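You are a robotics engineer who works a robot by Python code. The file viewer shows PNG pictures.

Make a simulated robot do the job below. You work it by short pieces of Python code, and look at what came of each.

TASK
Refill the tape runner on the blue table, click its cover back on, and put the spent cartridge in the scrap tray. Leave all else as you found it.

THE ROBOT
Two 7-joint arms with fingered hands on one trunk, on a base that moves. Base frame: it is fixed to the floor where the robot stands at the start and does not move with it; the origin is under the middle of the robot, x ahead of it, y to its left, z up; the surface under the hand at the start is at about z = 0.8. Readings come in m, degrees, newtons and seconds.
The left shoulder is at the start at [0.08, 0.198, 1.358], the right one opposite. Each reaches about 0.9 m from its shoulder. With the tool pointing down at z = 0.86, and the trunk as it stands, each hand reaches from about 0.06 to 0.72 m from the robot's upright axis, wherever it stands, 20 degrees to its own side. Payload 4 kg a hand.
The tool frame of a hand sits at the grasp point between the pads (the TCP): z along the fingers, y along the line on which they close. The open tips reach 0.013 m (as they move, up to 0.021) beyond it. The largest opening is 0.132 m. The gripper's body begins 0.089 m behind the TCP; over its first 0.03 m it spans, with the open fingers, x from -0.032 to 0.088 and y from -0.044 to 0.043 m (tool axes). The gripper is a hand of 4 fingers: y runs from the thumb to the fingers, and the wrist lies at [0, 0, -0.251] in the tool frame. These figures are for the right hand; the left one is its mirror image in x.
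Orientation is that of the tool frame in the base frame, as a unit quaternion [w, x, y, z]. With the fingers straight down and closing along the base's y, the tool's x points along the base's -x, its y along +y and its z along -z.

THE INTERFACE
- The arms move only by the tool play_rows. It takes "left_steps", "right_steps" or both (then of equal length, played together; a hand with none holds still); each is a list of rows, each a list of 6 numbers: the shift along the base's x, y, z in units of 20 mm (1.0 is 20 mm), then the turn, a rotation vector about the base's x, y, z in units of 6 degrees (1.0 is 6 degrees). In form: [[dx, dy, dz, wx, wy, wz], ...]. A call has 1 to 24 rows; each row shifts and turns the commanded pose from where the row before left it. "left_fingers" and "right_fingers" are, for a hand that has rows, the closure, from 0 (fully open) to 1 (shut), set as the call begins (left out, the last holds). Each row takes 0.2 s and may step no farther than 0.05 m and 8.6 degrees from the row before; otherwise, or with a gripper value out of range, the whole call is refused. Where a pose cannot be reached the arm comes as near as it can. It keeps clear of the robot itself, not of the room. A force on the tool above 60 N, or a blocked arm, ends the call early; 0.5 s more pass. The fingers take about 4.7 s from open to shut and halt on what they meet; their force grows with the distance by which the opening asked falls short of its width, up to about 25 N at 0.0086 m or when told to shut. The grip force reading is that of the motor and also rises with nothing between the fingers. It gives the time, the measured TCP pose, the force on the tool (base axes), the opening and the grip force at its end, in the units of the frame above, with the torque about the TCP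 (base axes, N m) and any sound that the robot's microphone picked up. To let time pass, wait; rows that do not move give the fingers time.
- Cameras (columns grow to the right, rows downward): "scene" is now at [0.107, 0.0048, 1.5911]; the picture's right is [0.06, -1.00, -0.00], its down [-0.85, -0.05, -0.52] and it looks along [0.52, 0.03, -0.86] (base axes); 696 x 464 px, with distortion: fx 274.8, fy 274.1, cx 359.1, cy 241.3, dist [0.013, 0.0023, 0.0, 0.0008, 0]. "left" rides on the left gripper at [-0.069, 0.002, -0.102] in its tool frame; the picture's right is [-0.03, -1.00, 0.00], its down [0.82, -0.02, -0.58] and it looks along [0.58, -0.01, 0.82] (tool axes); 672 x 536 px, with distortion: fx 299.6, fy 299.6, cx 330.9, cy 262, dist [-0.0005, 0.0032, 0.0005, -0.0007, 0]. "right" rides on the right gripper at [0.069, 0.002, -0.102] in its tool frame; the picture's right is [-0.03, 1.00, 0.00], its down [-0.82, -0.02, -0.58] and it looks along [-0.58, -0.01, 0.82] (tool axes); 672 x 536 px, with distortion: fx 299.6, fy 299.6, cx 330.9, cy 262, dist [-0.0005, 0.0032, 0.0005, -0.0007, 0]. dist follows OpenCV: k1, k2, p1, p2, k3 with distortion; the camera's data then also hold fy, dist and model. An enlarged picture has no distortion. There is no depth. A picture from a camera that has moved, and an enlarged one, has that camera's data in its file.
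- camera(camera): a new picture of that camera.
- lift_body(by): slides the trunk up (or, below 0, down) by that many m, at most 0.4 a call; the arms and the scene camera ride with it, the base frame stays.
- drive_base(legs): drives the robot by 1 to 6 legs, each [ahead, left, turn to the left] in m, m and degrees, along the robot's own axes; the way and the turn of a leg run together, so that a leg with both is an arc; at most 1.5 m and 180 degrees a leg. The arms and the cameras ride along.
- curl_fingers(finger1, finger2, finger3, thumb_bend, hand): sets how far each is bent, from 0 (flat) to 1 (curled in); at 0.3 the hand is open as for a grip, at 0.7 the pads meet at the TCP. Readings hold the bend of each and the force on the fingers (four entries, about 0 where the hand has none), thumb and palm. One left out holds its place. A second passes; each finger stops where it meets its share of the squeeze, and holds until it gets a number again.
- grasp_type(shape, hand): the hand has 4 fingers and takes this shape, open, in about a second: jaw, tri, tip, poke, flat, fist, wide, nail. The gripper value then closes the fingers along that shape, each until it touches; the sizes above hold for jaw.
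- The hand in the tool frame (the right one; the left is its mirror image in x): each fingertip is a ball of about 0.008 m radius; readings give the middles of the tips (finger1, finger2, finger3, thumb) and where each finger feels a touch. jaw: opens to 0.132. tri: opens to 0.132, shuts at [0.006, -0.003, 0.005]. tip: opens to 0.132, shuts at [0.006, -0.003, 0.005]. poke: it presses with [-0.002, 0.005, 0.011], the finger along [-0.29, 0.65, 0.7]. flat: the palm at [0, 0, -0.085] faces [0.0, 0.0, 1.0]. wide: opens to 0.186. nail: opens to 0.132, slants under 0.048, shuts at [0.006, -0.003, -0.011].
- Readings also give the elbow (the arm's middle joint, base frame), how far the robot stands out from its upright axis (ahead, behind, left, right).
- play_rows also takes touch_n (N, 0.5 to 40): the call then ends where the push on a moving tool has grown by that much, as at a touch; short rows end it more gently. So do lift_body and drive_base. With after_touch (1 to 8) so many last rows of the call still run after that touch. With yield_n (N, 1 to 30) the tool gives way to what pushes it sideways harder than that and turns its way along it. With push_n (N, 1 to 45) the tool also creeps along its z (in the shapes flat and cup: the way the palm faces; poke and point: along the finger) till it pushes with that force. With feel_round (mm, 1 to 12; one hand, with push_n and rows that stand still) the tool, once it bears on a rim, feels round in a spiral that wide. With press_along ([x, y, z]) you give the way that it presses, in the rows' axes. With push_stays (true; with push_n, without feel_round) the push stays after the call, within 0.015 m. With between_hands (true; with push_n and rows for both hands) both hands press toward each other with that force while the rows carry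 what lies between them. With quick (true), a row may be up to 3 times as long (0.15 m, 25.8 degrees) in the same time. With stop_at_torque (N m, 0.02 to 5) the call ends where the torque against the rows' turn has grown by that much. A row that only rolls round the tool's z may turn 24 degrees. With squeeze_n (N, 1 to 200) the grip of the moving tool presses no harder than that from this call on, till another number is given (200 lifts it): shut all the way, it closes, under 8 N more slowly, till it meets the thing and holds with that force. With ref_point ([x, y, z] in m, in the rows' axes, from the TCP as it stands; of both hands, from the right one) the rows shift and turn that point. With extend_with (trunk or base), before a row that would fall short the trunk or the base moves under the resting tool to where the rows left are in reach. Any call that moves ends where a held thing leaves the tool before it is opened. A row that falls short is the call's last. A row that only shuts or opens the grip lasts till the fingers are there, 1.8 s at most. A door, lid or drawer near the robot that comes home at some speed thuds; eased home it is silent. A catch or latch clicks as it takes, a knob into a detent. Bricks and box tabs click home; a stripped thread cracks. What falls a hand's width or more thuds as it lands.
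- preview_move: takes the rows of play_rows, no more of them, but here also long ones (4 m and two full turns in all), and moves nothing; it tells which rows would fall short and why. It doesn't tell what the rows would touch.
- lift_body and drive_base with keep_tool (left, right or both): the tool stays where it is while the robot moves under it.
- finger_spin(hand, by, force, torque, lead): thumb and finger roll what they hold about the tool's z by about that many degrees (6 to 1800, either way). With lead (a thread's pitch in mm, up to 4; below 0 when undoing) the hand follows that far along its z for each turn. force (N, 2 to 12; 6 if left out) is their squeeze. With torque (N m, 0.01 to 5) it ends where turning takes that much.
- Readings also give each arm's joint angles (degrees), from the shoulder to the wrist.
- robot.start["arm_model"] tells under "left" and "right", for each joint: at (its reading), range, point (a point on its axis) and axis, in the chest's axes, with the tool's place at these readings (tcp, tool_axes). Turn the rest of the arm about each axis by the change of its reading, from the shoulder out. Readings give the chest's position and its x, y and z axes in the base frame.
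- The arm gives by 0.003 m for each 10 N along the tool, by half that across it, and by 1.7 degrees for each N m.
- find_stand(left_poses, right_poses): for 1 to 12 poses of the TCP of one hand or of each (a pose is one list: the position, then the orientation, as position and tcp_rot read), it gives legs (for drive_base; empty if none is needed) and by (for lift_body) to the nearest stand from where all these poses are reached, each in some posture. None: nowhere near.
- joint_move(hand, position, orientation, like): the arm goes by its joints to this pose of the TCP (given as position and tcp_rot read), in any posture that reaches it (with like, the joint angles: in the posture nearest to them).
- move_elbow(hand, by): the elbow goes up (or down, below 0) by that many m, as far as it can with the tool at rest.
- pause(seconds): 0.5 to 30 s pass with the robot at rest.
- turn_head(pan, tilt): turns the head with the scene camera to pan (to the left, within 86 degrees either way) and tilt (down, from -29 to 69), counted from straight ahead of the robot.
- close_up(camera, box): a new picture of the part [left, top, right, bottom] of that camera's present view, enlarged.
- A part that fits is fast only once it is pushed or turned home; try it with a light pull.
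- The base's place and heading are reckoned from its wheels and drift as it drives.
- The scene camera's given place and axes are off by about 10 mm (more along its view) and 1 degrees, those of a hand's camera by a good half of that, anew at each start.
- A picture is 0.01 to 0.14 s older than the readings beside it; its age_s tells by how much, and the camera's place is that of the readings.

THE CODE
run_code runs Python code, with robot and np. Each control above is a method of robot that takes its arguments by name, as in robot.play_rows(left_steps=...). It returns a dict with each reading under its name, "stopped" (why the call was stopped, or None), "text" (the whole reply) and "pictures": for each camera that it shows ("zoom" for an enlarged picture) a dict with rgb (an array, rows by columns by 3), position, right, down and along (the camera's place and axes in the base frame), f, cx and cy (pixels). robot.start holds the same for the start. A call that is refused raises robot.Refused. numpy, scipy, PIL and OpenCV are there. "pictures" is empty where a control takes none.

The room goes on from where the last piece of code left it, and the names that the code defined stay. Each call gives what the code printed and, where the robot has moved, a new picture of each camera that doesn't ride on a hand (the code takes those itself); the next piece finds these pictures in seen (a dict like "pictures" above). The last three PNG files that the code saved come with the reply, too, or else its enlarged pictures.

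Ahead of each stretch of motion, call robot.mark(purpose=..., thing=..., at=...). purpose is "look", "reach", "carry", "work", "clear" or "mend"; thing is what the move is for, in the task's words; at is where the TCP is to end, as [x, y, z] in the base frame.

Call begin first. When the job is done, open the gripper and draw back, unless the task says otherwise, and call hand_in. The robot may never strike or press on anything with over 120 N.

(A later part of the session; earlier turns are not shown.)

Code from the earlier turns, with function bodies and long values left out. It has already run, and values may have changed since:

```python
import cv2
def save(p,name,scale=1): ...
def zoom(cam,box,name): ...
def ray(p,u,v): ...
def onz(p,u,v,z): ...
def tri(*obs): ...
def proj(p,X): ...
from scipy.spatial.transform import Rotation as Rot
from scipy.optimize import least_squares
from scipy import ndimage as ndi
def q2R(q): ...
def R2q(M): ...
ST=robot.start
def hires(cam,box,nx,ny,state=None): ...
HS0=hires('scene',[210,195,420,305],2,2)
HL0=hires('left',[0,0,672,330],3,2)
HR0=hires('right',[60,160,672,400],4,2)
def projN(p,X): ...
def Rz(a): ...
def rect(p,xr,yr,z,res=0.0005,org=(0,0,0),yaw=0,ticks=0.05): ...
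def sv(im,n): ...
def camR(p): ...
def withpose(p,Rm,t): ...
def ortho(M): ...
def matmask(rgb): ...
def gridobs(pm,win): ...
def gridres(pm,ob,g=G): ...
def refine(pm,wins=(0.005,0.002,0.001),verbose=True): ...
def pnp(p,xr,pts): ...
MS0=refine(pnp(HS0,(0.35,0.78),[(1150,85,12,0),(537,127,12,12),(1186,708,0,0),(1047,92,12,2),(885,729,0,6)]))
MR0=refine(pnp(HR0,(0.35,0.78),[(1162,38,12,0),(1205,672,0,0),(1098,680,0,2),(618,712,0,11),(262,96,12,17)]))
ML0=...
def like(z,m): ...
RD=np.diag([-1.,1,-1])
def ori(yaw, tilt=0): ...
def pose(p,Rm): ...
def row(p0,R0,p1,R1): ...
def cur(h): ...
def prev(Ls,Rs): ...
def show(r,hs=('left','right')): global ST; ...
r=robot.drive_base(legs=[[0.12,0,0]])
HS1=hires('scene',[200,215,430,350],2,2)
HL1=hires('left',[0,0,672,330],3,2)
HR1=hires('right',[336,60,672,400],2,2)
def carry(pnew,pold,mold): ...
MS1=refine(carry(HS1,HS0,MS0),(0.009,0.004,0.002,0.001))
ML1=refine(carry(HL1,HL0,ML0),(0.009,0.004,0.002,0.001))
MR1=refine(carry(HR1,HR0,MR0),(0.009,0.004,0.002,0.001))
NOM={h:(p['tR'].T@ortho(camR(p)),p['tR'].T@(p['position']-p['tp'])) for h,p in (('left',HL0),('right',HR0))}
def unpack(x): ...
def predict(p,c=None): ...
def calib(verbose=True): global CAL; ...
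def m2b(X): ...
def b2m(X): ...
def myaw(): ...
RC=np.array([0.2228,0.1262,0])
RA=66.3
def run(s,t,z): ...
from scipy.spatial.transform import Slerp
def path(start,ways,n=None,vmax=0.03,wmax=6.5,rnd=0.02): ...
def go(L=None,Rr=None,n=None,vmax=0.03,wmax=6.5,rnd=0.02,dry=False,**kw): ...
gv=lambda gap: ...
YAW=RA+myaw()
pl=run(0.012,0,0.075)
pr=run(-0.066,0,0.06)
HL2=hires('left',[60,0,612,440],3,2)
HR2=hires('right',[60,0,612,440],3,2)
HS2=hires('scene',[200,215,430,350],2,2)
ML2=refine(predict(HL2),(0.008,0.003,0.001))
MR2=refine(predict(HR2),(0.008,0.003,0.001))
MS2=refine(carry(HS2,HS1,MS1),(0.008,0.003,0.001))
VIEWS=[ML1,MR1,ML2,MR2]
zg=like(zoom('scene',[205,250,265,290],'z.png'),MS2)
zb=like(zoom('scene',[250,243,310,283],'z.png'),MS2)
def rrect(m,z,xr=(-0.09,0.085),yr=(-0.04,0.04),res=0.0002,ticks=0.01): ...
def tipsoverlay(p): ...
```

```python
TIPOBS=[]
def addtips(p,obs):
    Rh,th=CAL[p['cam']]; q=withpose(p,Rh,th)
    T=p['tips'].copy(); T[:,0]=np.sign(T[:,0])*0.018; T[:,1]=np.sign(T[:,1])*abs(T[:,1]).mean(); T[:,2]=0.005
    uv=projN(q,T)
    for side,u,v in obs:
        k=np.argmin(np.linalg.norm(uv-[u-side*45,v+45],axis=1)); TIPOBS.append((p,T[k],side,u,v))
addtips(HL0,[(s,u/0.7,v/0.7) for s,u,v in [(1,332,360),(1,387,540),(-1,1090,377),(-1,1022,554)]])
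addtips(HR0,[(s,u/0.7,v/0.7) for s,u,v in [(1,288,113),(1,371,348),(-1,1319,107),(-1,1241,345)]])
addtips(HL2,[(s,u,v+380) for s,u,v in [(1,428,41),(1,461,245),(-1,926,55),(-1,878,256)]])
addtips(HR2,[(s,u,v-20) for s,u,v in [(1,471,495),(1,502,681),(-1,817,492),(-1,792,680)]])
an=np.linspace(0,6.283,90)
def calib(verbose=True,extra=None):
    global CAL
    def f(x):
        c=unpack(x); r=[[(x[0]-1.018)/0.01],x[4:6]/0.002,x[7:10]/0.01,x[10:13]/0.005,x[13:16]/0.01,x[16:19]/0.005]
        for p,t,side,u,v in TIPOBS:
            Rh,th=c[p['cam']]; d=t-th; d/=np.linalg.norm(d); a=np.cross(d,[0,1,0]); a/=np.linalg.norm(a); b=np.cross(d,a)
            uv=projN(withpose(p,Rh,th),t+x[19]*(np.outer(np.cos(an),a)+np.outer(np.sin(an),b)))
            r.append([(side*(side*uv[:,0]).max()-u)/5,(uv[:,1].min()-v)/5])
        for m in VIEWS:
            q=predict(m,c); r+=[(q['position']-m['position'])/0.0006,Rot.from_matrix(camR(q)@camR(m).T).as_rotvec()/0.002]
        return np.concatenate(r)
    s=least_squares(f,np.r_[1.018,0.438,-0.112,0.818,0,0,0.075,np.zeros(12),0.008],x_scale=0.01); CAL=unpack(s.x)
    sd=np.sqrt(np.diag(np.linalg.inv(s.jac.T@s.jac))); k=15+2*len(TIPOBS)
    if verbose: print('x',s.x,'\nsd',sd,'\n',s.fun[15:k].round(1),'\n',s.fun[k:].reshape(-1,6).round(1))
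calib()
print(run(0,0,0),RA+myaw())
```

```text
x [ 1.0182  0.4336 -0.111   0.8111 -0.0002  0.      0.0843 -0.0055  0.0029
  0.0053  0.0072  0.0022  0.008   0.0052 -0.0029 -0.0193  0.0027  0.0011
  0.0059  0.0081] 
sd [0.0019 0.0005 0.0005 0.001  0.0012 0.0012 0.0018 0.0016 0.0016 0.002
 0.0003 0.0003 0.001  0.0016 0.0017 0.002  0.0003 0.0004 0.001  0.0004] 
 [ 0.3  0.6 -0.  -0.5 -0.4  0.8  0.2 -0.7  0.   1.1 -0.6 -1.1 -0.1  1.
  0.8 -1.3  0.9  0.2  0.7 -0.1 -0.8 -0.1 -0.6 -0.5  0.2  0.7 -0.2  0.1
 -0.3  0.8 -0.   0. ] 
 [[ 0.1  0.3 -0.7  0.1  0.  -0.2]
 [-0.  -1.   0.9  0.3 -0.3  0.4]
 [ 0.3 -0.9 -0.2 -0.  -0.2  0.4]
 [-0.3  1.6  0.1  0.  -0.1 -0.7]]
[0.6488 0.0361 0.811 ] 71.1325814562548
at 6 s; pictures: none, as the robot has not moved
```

```python
YAW=RA+myaw()
pl=run(0.013,0,0.0215); pr=run(-0.058,0,0.0145)
robot.mark(purpose='reach',thing='tape runner: handle (right hand) and cover (left hand)',at=pl.tolist())
pr1=pr+[0,0,0.009]
Ls=path(cur('left'),[(pl,ori(YAW))],n=5)+[[0]*6]*6
Rs=path(cur('right'),[(pr1,ori(YAW,13))],n=5)+[[0,0,-0.0015/0.02,0,0,0]]*6
t=robot.preview_move(left_steps=Ls,right_steps=Rs)['text']; print(t); assert t.startswith('every')
r=robot.play_rows(left_steps=Ls,right_steps=Rs,touch_n=2.5); show(r); print(pl,pr)
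def snap(h,box=[110,0,560,420],nx=2,ny=2,add=True,wins=(0.004,0.001)):
    m=refine(predict(hires(h,box,nx,ny)),wins)
    q=predict(m); print(h,'cam vs predicted mm',((m['position']-q['position'])*1000).round(1),Rot.from_matrix(camR(m)@camR(q).T).as_rotvec(degrees=True).round(2))
    if add: VIEWS.append(m)
    return m
ML3=snap('left'); MR3=snap('right')
save(ML3,'a.png',0.7);save(MR3,'b.png',0.7)
```

```text
every row is in reach
left fingertips at the last pose, as now bent (base frame): [[0.616, 0.081, 0.828], [0.604, 0.047, 0.828], [0.689, 0.017, 0.829], [0.701, 0.052, 0.829]]
right fingertips at the last pose, as now bent (base frame): [[0.591, -0.023, 0.818], [0.603, 0.011, 0.826], [0.669, -0.012, 0.826], [0.658, -0.045, 0.818]]
t 10.3 stopped stopped in row 11 (right hand): the force on the tool changed by as much as was asked; the commanded pose now lies on the row's line, as far along as the tool got
left [0.6521 0.0491 0.8335] ypr [70.8  0.  -0.4] F [-0.5, 0.5, -0.2] T [0.03, 0.01, 0.0] gap 0.0737 gf 0.0 ff [0.0, 0.0, 0.0, 0.0, 0.0, 0.0] bend [0.47, 0.47, 0.47, 0.48]
  tips [[-17.7, 44.8, 4.1], [17.8, 44.8, 5.2], [17.8, -44.2, 5.7], [-17.4, -45.1, 5.6]]
right [ 0.6291 -0.0179  0.8311] ypr [ 71.2 -13.    0. ] F [0.5, -0.5, -0.2] T [0.02, 0.0, 0.0] gap 0.0538 gf 0.1 ff [0.1, 0.0, 0.2, 0.1, 0.0, 0.0] bend [0.53, 0.54, 0.54, 0.54]
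  tips [[18.5, 35.3, 4.7], [-18.2, 35.8, 4.9], [-18.2, -35.2, 5.0], [18.0, -34.5, 4.5]]
{"left joints allow a turn about the tool's z of": [130.0, -210.0], "right joints allow a turn about the tool's z of": [170.0, -170.0], 'stopped in row 11 (right hand)': "the force on the tool changed by as much as was asked; the commanded pose now lies on the row's line, as far along as the tool got"}
[0.653  0.0484 0.8325] [ 0.63   -0.0188  0.8255]
26 obs, med res mm 0.012172625502640533
left cam vs predicted mm [ 0.4 -1.1  0.1] [0.09 0.16 0.03]
50 obs, med res mm 0.03017798401608318
right cam vs predicted mm [ 0.2 -1.7 -0.3] [-0.03  0.04 -0.  ]
at 10 s; pictures: scene, a.png, b.png
```

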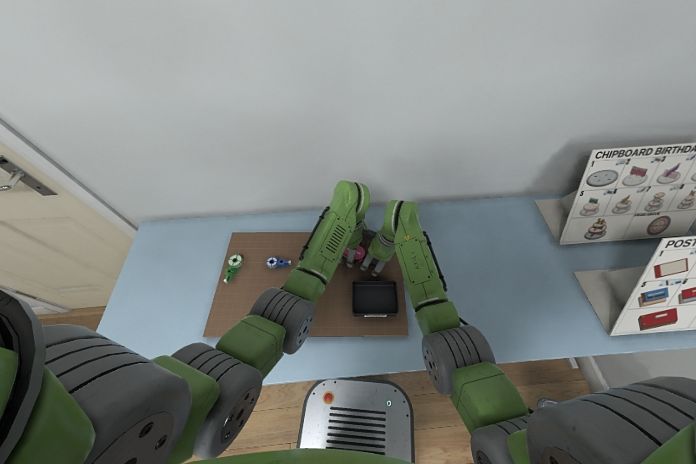

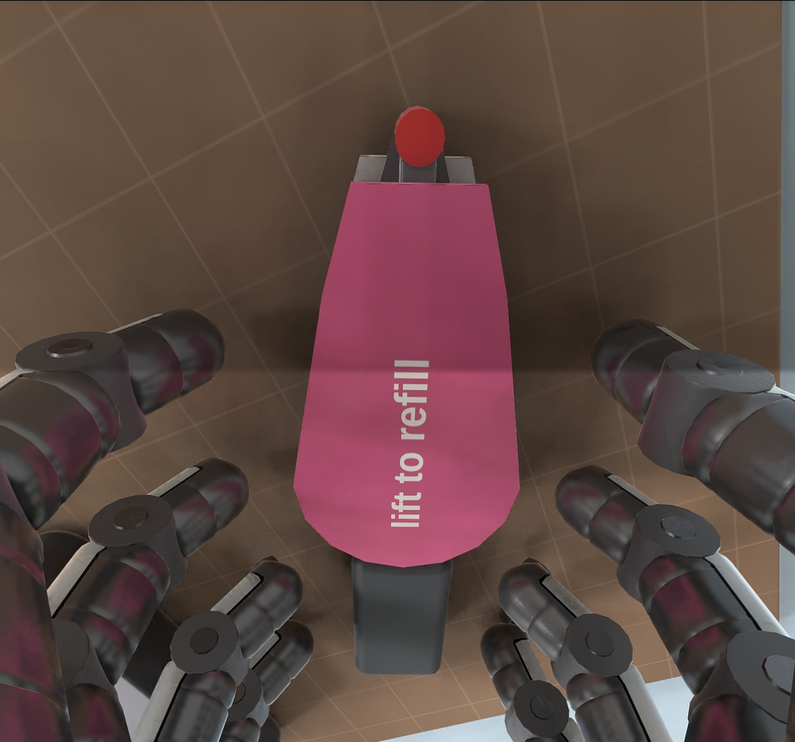

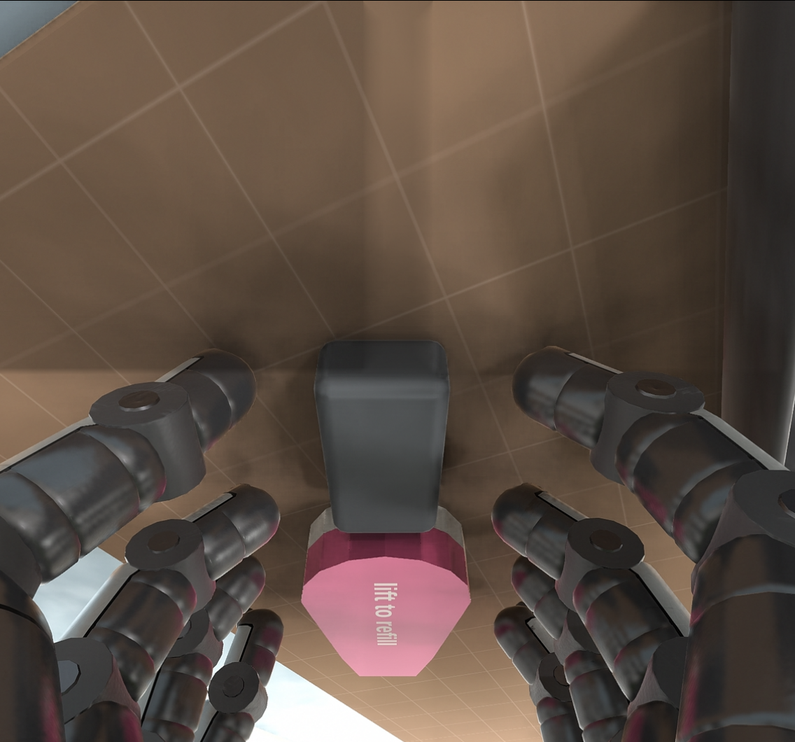

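```python
Z=[0,0,0,0,0,0]
robot.mark(purpose='work',thing='tape runner handle: hold it down',at=list(ST['right_position']))
r=robot.play_rows(right_steps=[Z],right_fingers=1.0,squeeze_n=22); show(r,('right',))
MR4=snap('right',add=False); ML4=snap('left',add=False)
save(ML4,'a.png',0.7);save(MR4,'b.png',0.7)
```

```text
t 12.1 stopped None
right [ 0.6291 -0.0179  0.8307] ypr [ 71.2 -13.    0. ] F [0.8, 0.1, -0.2] T [-0.01, 0.01, 0.0] gap 0.0237 gf 22.1 ff [19.4, 20.0, 19.6, 0.0, 19.7, 0.0] bend [0.64, 0.64, 0.64, 0.63]
  tips [[18.0, 19.0, 5.1], [-18.4, 19.5, 5.3], [-17.8, -18.9, 4.8], [18.0, -17.5, 4.0]]
{'left_mean force': [0.11, -0.01, 0.13], 'right_mean force': [-0.07, -0.13, 0.01], 'right_touch': [[0.0186, 0.0143, 0.0042], [-0.0187, 0.0136, 0.0039], [-0.0174, -0.0142, 0.0046], [0.0182, -0.0143, 0.0038]], "right joints allow a turn about the tool's z of": [170.0, -170.0]}
48 obs, med res mm 0.03440627026661536
right cam vs predicted mm [ 0.1 -1.7 -0.2] [-0.05  0.03 -0.01]
28 obs, med res mm 0.02141425476060929
left cam vs predicted mm [ 0.4 -1.1  0.1] [0.08 0.14 0.04]
at 12 s; pictures: scene, a.png, b.png
```

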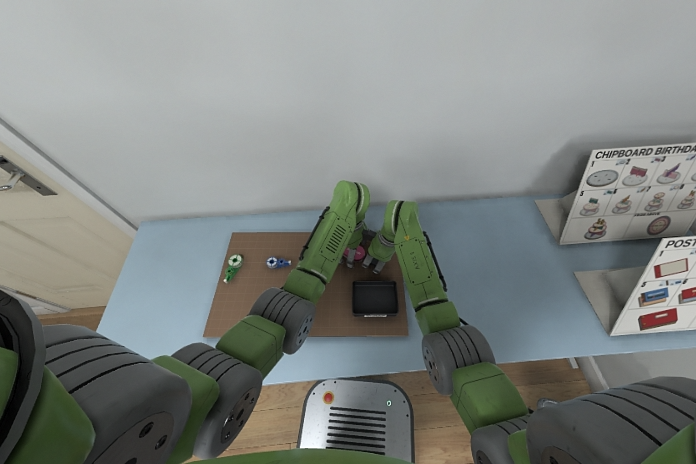

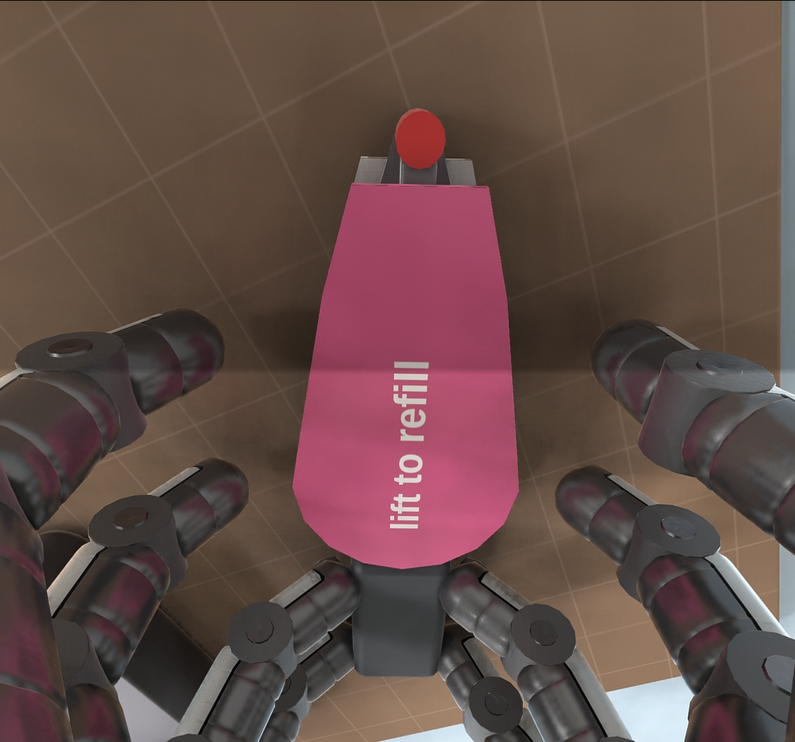

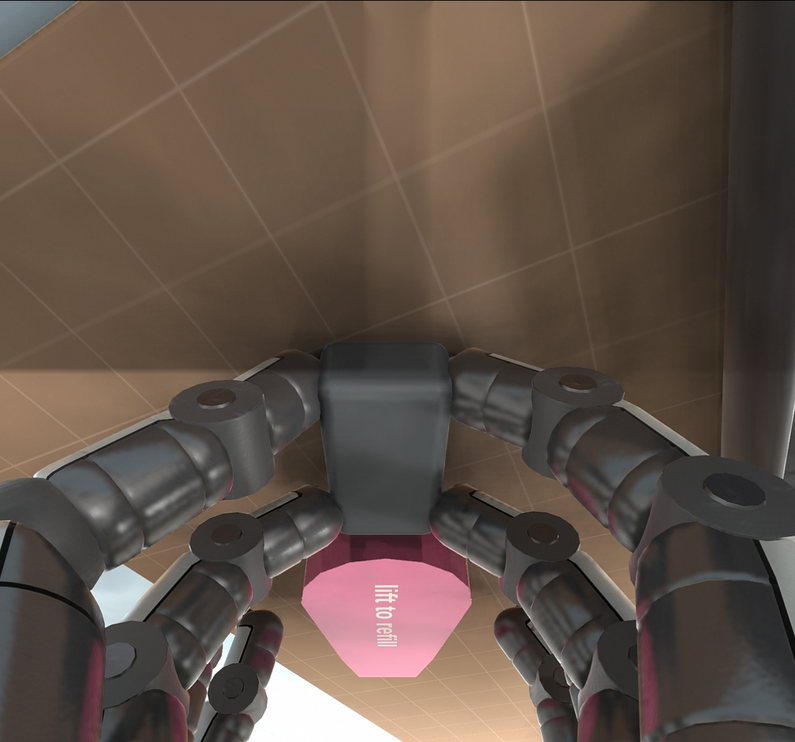

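```python
r=robot.play_rows(right_steps=[Z]*3,push_n=8,press_along=[0,0,-1],push_stays=True); show(r,('right',))
robot.mark(purpose='reach',thing='cover',at=list(ST['left_position']))
r=robot.play_rows(left_steps=[Z],left_fingers=1.0,squeeze_n=14); show(r)
MR5=snap('right',add=False); ML5=snap('left',add=False)
save(ML5,'a.png',0.7);save(MR5,'b.png',0.7)
sv(np.hstack([rrect(ML4,0.021),rrect(ML5,0.021),rrect(MR5,0.021)]),'c.png')
```

```text
t 12.9 stopped None
right [ 0.6294 -0.0186  0.8306] ypr [ 71.2 -13.    0. ] F [-1.3, 0.4, 8.9] T [-0.12, 0.11, 0.02] gap 0.0237 gf 22.1 ff [25.4, 21.1, 21.0, 0.1, 21.4, 0.0] bend [0.64, 0.64, 0.64, 0.63]
  tips [[17.8, 19.4, 4.6], [-18.4, 19.5, 5.3], [-17.8, -18.9, 4.8], [17.6, -19.6, 4.7]]
{'left_mean force': [0.05, -0.05, -0.11], 'right_mean force': [-1.31, -0.25, 5.07], 'right_still pressing with': 8, 'right_touch': [[0.0191, 0.0146, 0.0065], [-0.0179, 0.0141, 0.0052], [-0.0184, -0.0136, 0.0052], [0.0189, -0.0144, 0.0059]], "right joints allow a turn about the tool's z of": [170.0, -170.0]}
t 15.2 stopped None
left [0.6513 0.0487 0.8344] ypr [70.9 -0.1 -0.3] F [-0.1, -0.6, -0.2] T [0.06, 0.0, -0.02] gap 0.0402 gf 14.2 ff [11.8, 11.9, 11.4, 0.0, 12.1, 0.0] bend [0.61, 0.58, 0.56, 0.58]
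  tips [[-17.5, 22.9, 5.2], [18.2, 28.0, 4.5], [18.3, -31.5, 4.8], [-19.5, -26.7, 5.0]]
right [ 0.6295 -0.0186  0.8305] ypr [ 71.1 -12.9   0.1] F [-1.6, -1.1, 8.7] T [-0.07, 0.12, 0.01] gap 0.0237 gf 22.1 ff [24.8, 21.3, 21.1, 0.1, 21.6, 0.0] bend [0.64, 0.64, 0.64, 0.63]
  tips [[17.8, 19.4, 4.6], [-18.4, 19.5, 5.3], [-17.8, -18.9, 4.8], [18.2, -18.4, 4.6]]
{'left_mean force': [0.08, -0.01, 0.02], 'left_touch': [[-0.0169, 0.0184, 0.0051], [0.0173, 0.0236, 0.0055], [0.0169, -0.0268, 0.005], [-0.0171, -0.0223, 0.0054]], 'right_mean force': [-1.21, -0.49, 8.11], 'right_still pressing with': 8, 'right_touch': [[0.0195, 0.0152, 0.006], [-0.0182, 0.0147, 0.0051], [-0.0178, -0.0136, 0.0049], [0.0196, -0.0144, 0.0049]], "left joints allow a turn about the tool's z of": [130.0, -210.0]}
36 obs, med res mm 0.025814541009222536
right cam vs predicted mm [ 0.5 -0.8 -1.1] [ 0.02 -0.17 -0.02]
20 obs, med res mm 0.0236545345542738
left cam vs predicted mm [ 0.5 -0.5 -1.1] [-0.02  0.04 -0.07]
at 15 s; pictures: scene, a.png, b.png, c.png
```

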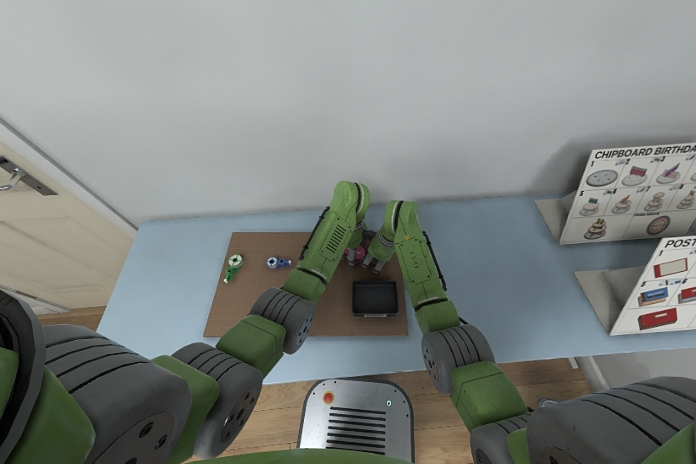

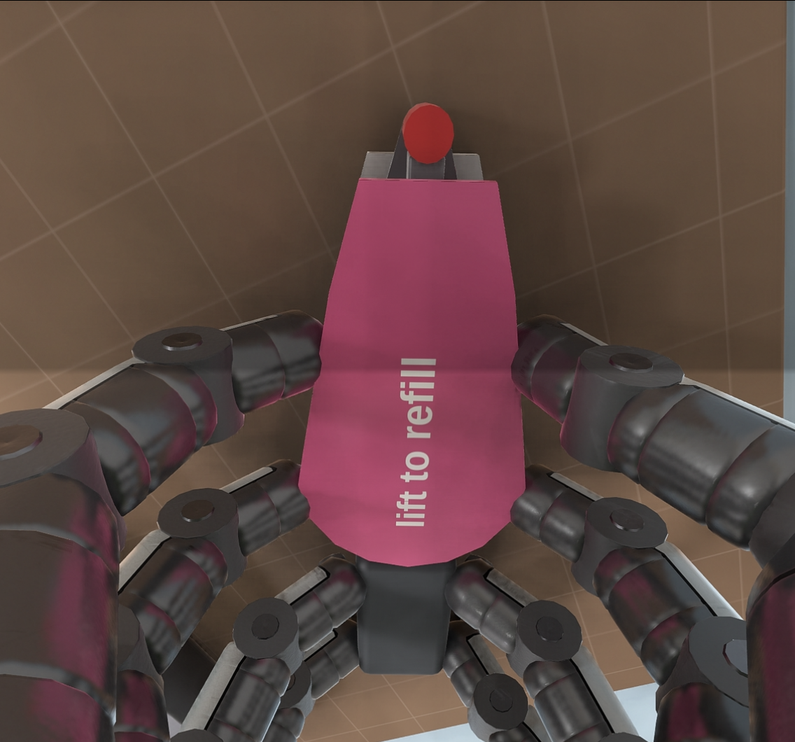

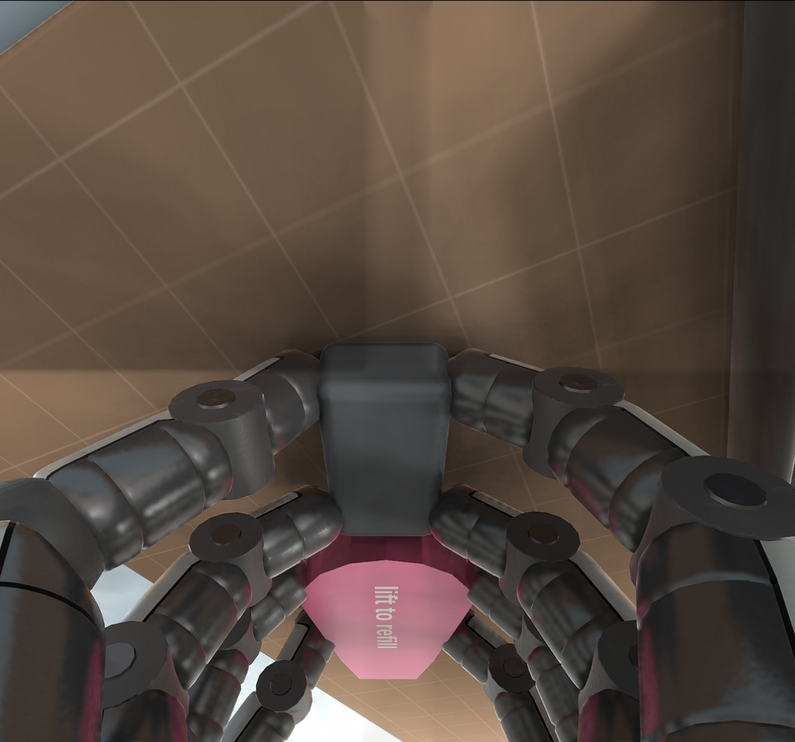

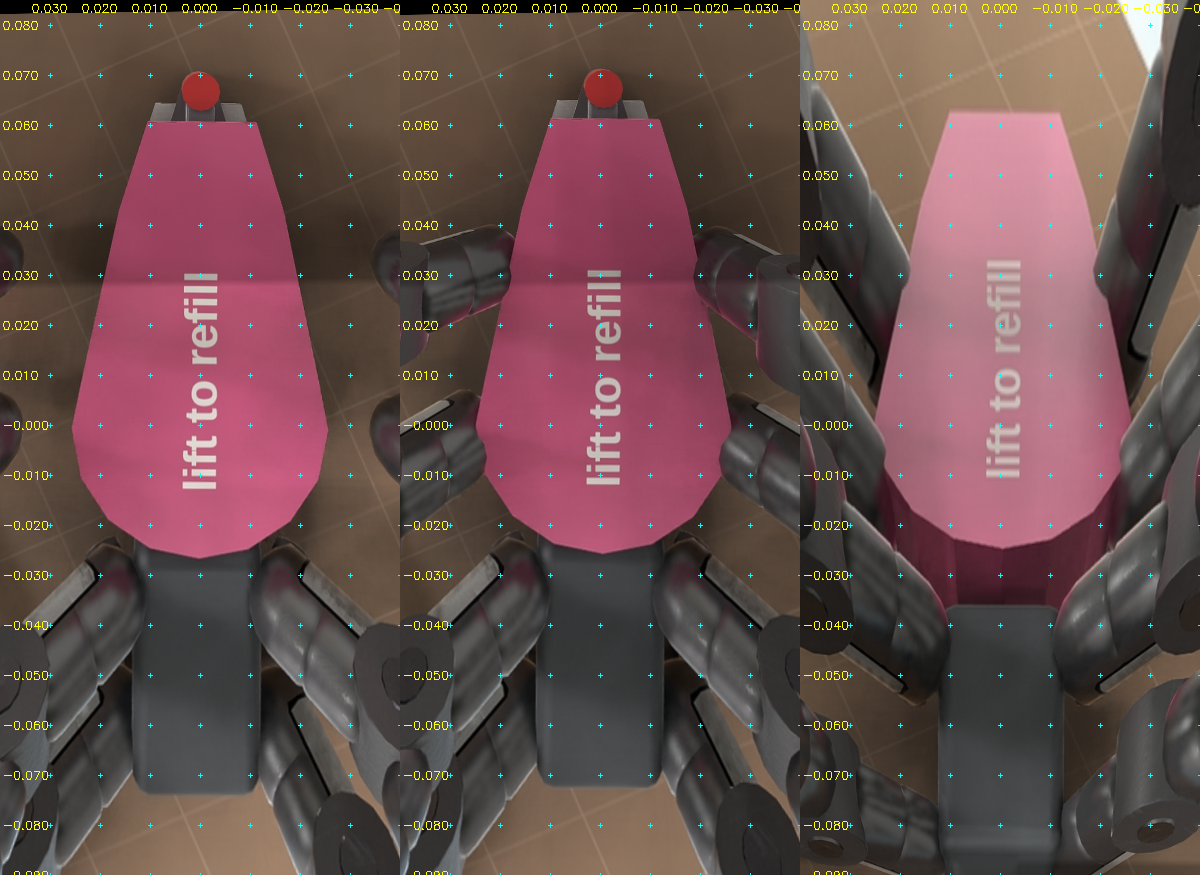

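```python
COVER_POSE=cur('left'); 
robot.mark(purpose='work',thing='cover: lift it off',at=(cur('left')[0]+[0,0,0.04]).tolist())
dz=[1.5,2,2,2,2.5,3,4,5,5,5,5,3]
r=robot.play_rows(left_steps=[[0,0,d/20,0,0,0] for d in dz],touch_n=25); show(r)
MR6=snap('right',add=False); ML6=snap('left')
save(ML6,'a.png',0.7);save(MR6,'b.png',0.7)
zz=zoom('scene',[325,228,400,278],'c.png')
```

```text
t 18.1 stopped None
left [0.6501 0.0497 0.8754] ypr [70.9  0.1 -0.5] F [-0.5, 0.2, -0.1] T [-0.02, -0.02, -0.01] gap 0.0404 gf 13.8 ff [11.9, 11.9, 11.4, 0.0, 12.2, 0.1] bend [0.61, 0.58, 0.56, 0.58]
  tips [[-17.5, 22.9, 5.2], [18.2, 28.0, 4.5], [18.3, -31.5, 4.8], [-19.5, -26.7, 5.0]]
right [ 0.6298 -0.0184  0.8305] ypr [ 71.2 -12.9  -0.1] F [0.3, -0.2, 7.5] T [-0.08, 0.14, -0.01] gap 0.0238 gf 22.0 ff [26.0, 22.2, 22.3, 0.0, 22.2, 0.1] bend [0.64, 0.64, 0.64, 0.63]
  tips [[17.8, 19.4, 4.6], [-18.4, 19.5, 5.3], [-17.8, -18.9, 4.8], [17.5, -19.0, 4.1]]
{'left_touch': [[-0.0165, 0.0183, 0.0052], [0.0175, 0.023, 0.0046], [0.0166, -0.0269, 0.005], [-0.0175, -0.0222, 0.0049]], 'right_still pressing with': 8, 'right_touch': [[0.0188, 0.0144, 0.0065], [-0.0187, 0.0143, 0.0055], [-0.0175, -0.0145, 0.0057], [0.0188, -0.0148, 0.0048]], "left joints allow a turn about the tool's z of": [130.0, -170.0], 'heard': 'pop'}
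39 obs, med res mm 0.017647494510414363
right cam vs predicted mm [ 0.6 -0.8 -1.1] [-0.01 -0.06 -0.03]
32 obs, med res mm 0.025631194094349885
left cam vs predicted mm [ 1.7 -2.2 -1. ] [ 0.16  0.16 -0.08]
at 18 s; pictures: scene, a.png, b.png, c.png
```

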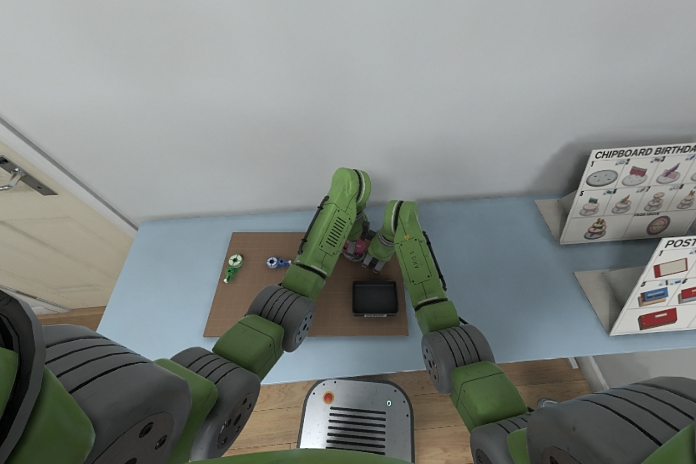

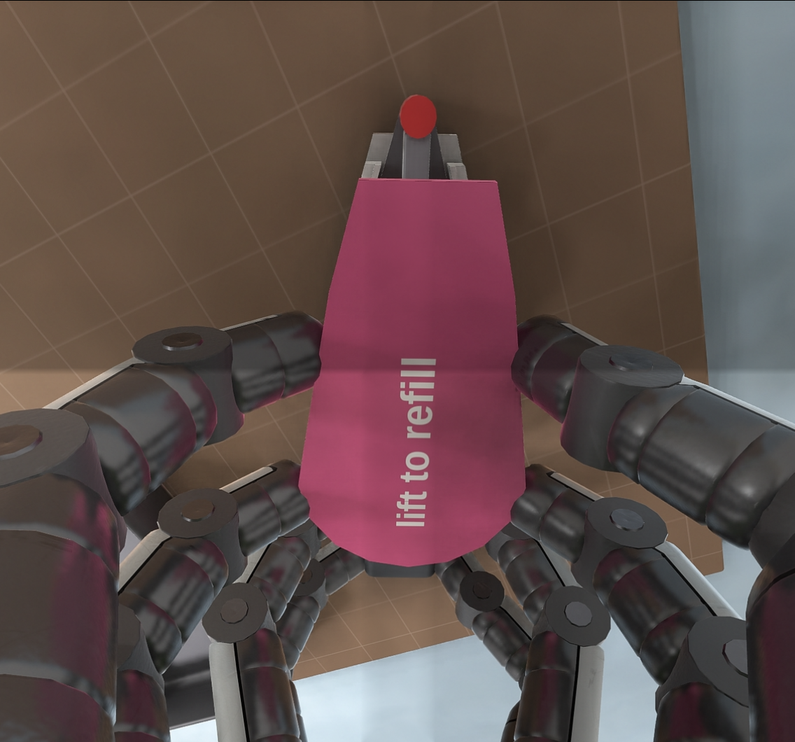

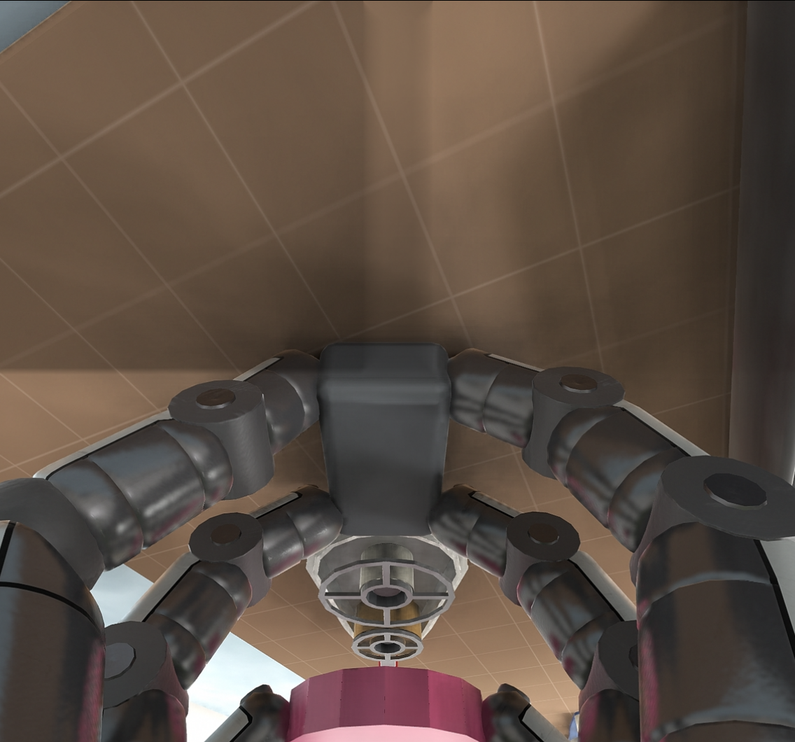

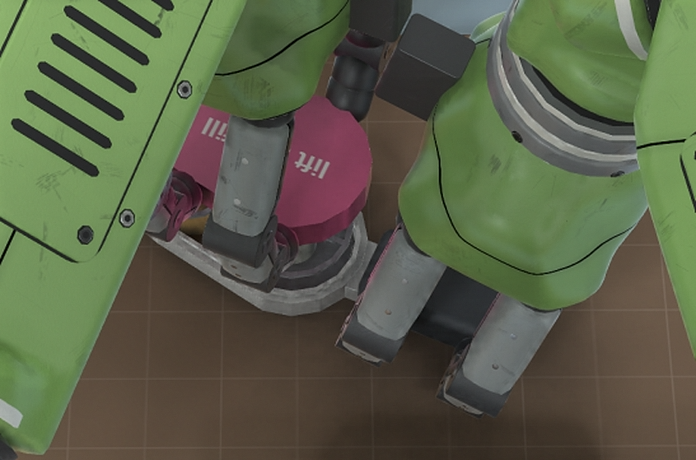

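```python
VIEWS+= [ML5,MR5,MR6]; calib()
def tcp_of(m):
    Rh,th=CAL[m['cam']]; tR=CAL['R']@camR(m)@Rh.T
    return m2b(m['position'])-tR@th,tR
def ypr(Rm): return Rot.from_matrix(Rm@RD.T).as_euler('ZYX',degrees=True).round(2)
for m in (ML3,ML4,ML5,ML6,MR4,MR5,MR6): print(m['cam'],tcp_of(m)[0],ypr(tcp_of(m)[1]))
def after(c,rows):
    p,Rm=np.array(c[0]),c[1]
    for w in rows: p=p+np.array(w[:3])*0.02; Rm=Rot.from_rotvec(np.array(w[3:])*6,degrees=True).as_matrix()@Rm
    return p,Rm
def playL(rows,hs=('left',),**kw):
    global EST
    t=robot.preview_move(left_steps=rows)['text']; assert t.startswith('every'),t
    r=robot.play_rows(left_steps=rows,**kw); show(r,hs)
    EST=after(EST,rows) if not r['stopped'] else cur('left')
    return r
EST=tcp_of(ML6); YAW=RA+myaw(); ZM=run(0,0,0)[2]; print(ZM,YAW)
pc=m2b([0.125,0.235,0])+Rz(YAW)@[0.013,0,0]
robot.mark(purpose='carry',thing='cover: set it down on the mat',at=(pc+[0,0,0.014]).tolist())
playL(path(EST,[(pc+[0,0,0.06],ori(YAW)),(pc+[0,0,0.021],ori(YAW))],vmax=0.025))
playL([[0,0,-0.075,0,0,0]]*5,touch_n=2.5)
ML7=snap('left'); EST=tcp_of(ML7); print(EST[0],ypr(EST[1]),EST[0][2]-ZM)
save(ML7,'a.png',0.7)
zz=zoom('right',[260,270,400,410],'b.png')
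zs=zoom('scene',[325,228,400,278],'c.png')
```

```text
x [ 1.0165  0.4335 -0.1104  0.8115  0.0005 -0.0005  0.0856 -0.0069  0.0017
  0.0045  0.0075  0.0021  0.008   0.0057 -0.0039 -0.0204  0.0028  0.0011
  0.0061  0.0081] 
sd [0.0015 0.0004 0.0005 0.0009 0.001  0.0009 0.0017 0.0012 0.0012 0.0018
 0.0002 0.0003 0.0009 0.0012 0.0012 0.0018 0.0003 0.0003 0.0009 0.0004] 
 [ 0.2  0.1 -0.1 -0.7 -0.2  0.7  0.3 -0.7 -0.1  0.9 -0.7 -1.2  0.   1.2
  0.7 -1.1  0.9 -0.1  0.6 -0.3 -0.8 -0.3 -0.5 -0.5  0.2  0.7 -0.2  0.1
 -0.3  0.9 -0.   0.1] 
 [[ 0.6 -0.1 -1.2  0.4 -0.4 -0.4]
 [-0.1 -1.7  0.7 -0.4 -0.5  0.3]
 [ 1.4 -2.2 -0.9  0.5  0.5  0.1]
 [ 0.2  0.3 -0.8  0.  -0.4 -0.9]
 [ 0.3  0.5 -1.  -0.3 -0.7 -0.5]
 [ 0.1  1.5 -0.4  0.2 -0.6 -0.1]
 [-1.8  2.3  0.9 -0.9 -0.7  0.5]
 [ 0.3 -0.5  1.   0.7  0.3  0.4]
 [-0.4 -0.   0.9 -0.2  1.2  0.1]
 [-0.6 -0.   0.9  0.1  0.3  0.1]]
left [0.6518 0.0488 0.8341] [70.84  0.01 -0.32]
left [0.6518 0.0488 0.8341] [70.85  0.02 -0.35]
left [0.6511 0.0489 0.8339] [70.83  0.01 -0.38]
left [0.6511 0.0486 0.8748] [70.82  0.02 -0.39]
right [ 0.629  -0.0189  0.8309] [ 71.15 -12.93   0.05]
right [ 0.6299 -0.0185  0.8301] [ 71.17 -12.99  -0.04]
right [ 0.6302 -0.0184  0.83  ] [ 71.16 -12.94  -0.11]
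0.8117089209335562 71.20274053216397
t 20.6 stopped None
left [0.5456 0.1509 0.8332] ypr [71.4  0.1  0.2] F [-0.2, -0.8, -0.2] T [-0.01, -0.01, 0.01] gap 0.0404 gf 14.3 ff [11.9, 12.0, 11.6, 0.0, 12.2, 0.0] bend [0.61, 0.58, 0.56, 0.58]
  tips [[-17.5, 22.9, 5.2], [18.2, 28.0, 4.5], [18.3, -31.5, 4.8], [-19.5, -26.7, 5.0]]
{'left_touch': [[-0.017, 0.0172, 0.0052], [0.0172, 0.0224, 0.0052], [0.0173, -0.0265, 0.0047], [-0.0173, -0.022, 0.006]], 'right_still pressing with': 8, 'right_touch': [[0.0193, 0.0156, 0.0055], [-0.0176, 0.0139, 0.0054], [-0.0178, -0.0141, 0.0051], [0.0176, -0.0137, 0.0048]], "left joints allow a turn about the tool's z of": [120.0, -230.0]}
t 22.4 stopped stopped in row 5 (left hand): the force on the tool changed by as much as was asked; the commanded pose now lies on the row's line, as far along as the tool got
left [0.5431 0.1501 0.826 ] ypr [71.4  0.1  0.1] F [0.4, -0.4, 1.6] T [-0.07, -0.02, 0.0] gap 0.0404 gf 13.8 ff [12.8, 12.0, 12.8, 0.0, 12.3, 0.1] bend [0.61, 0.58, 0.56, 0.58]
  tips [[-17.5, 22.9, 5.2], [18.2, 28.0, 4.5], [18.3, -31.5, 4.8], [-19.5, -26.7, 5.0]]
{'left_touch': [[-0.0178, 0.0183, 0.0057], [0.0169, 0.023, 0.0046], [0.0173, -0.0269, 0.0055], [-0.0176, -0.022, 0.005]], 'right_still pressing with': 8, 'right_touch': [[0.0188, 0.0146, 0.0062], [-0.018, 0.0133, 0.0057], [-0.0178, -0.0143, 0.0046], [0.0174, -0.0131, 0.0053]], "left joints allow a turn about the tool's z of": [120.0, -230.0], 'stopped in row 5 (left hand)': "the force on the tool changed by as much as was asked; the commanded pose now lies on the row's line, as far along as the tool got"}
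44 obs, med res mm 0.07634375798613868
left cam vs predicted mm [0.5 0.7 0.2] [-0.07  0.04 -0.  ]
[0.5435 0.1507 0.8263] [71.45  0.17  0.07] 0.014570689321896424
at 22 s; pictures: scene, a.png, b.png, c.png
```

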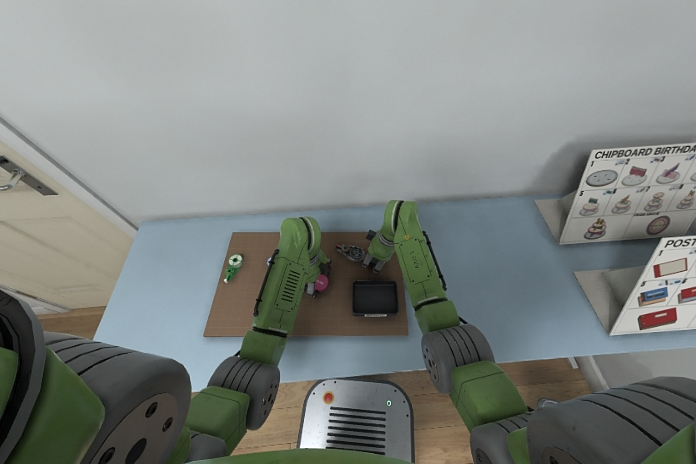

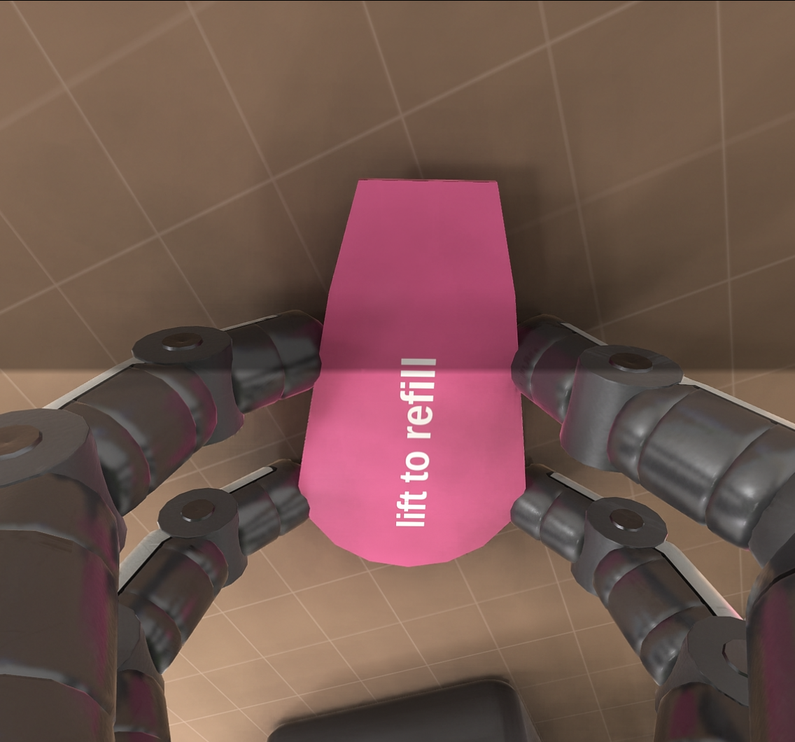

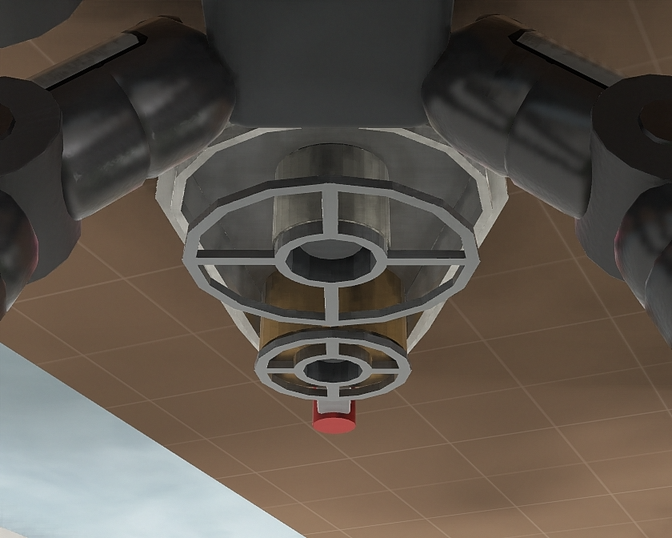

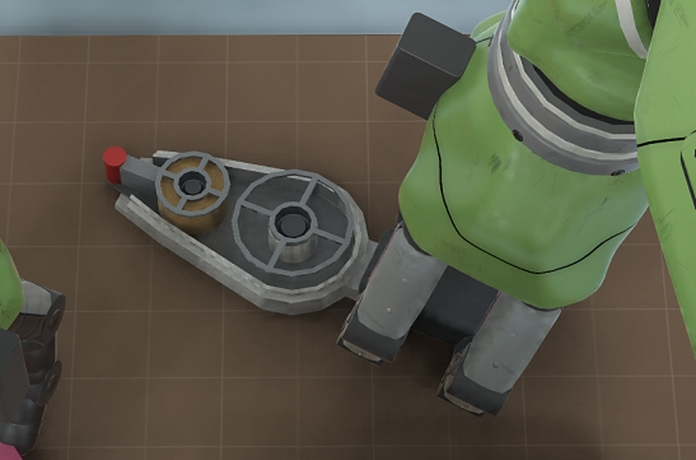

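```python
HS7=hires('scene',[200,215,430,350],2,2); MS7=refine(carry(HS7,HS2,MS2),(0.006,0.003,0.001))
MR7=snap('right',add=False)
zs=like(zoom('scene',[330,238,372,268],'c.png'),MS7); zr=like(zoom('right',[275,290,385,390],'z.png'),MR7)
xr=(-0.035,0.08); yr=(-0.03,0.03)
sv(np.hstack([rrect(m,z,xr,yr,0.00015) for z in (0.0185,0.009) for m in (zs,zr)]),'a.png')
sv(np.hstack([rrect(zs,z,xr,yr,0.00015)//2+rrect(zr,z,xr,yr,0.00015)//2 for z in (0.018,0.019,0.014,0.011)]),'b.png')
save(zs,'c.png',1.5)
```

```text
249 obs, med res mm 0.09797393347014266
70 obs, med res mm 0.034762917276942584
right cam vs predicted mm [ 0.2  0.2 -0.5] [-0.09 -0.07 -0.14]
at 22 s; pictures: a.png, b.png, c.png
```

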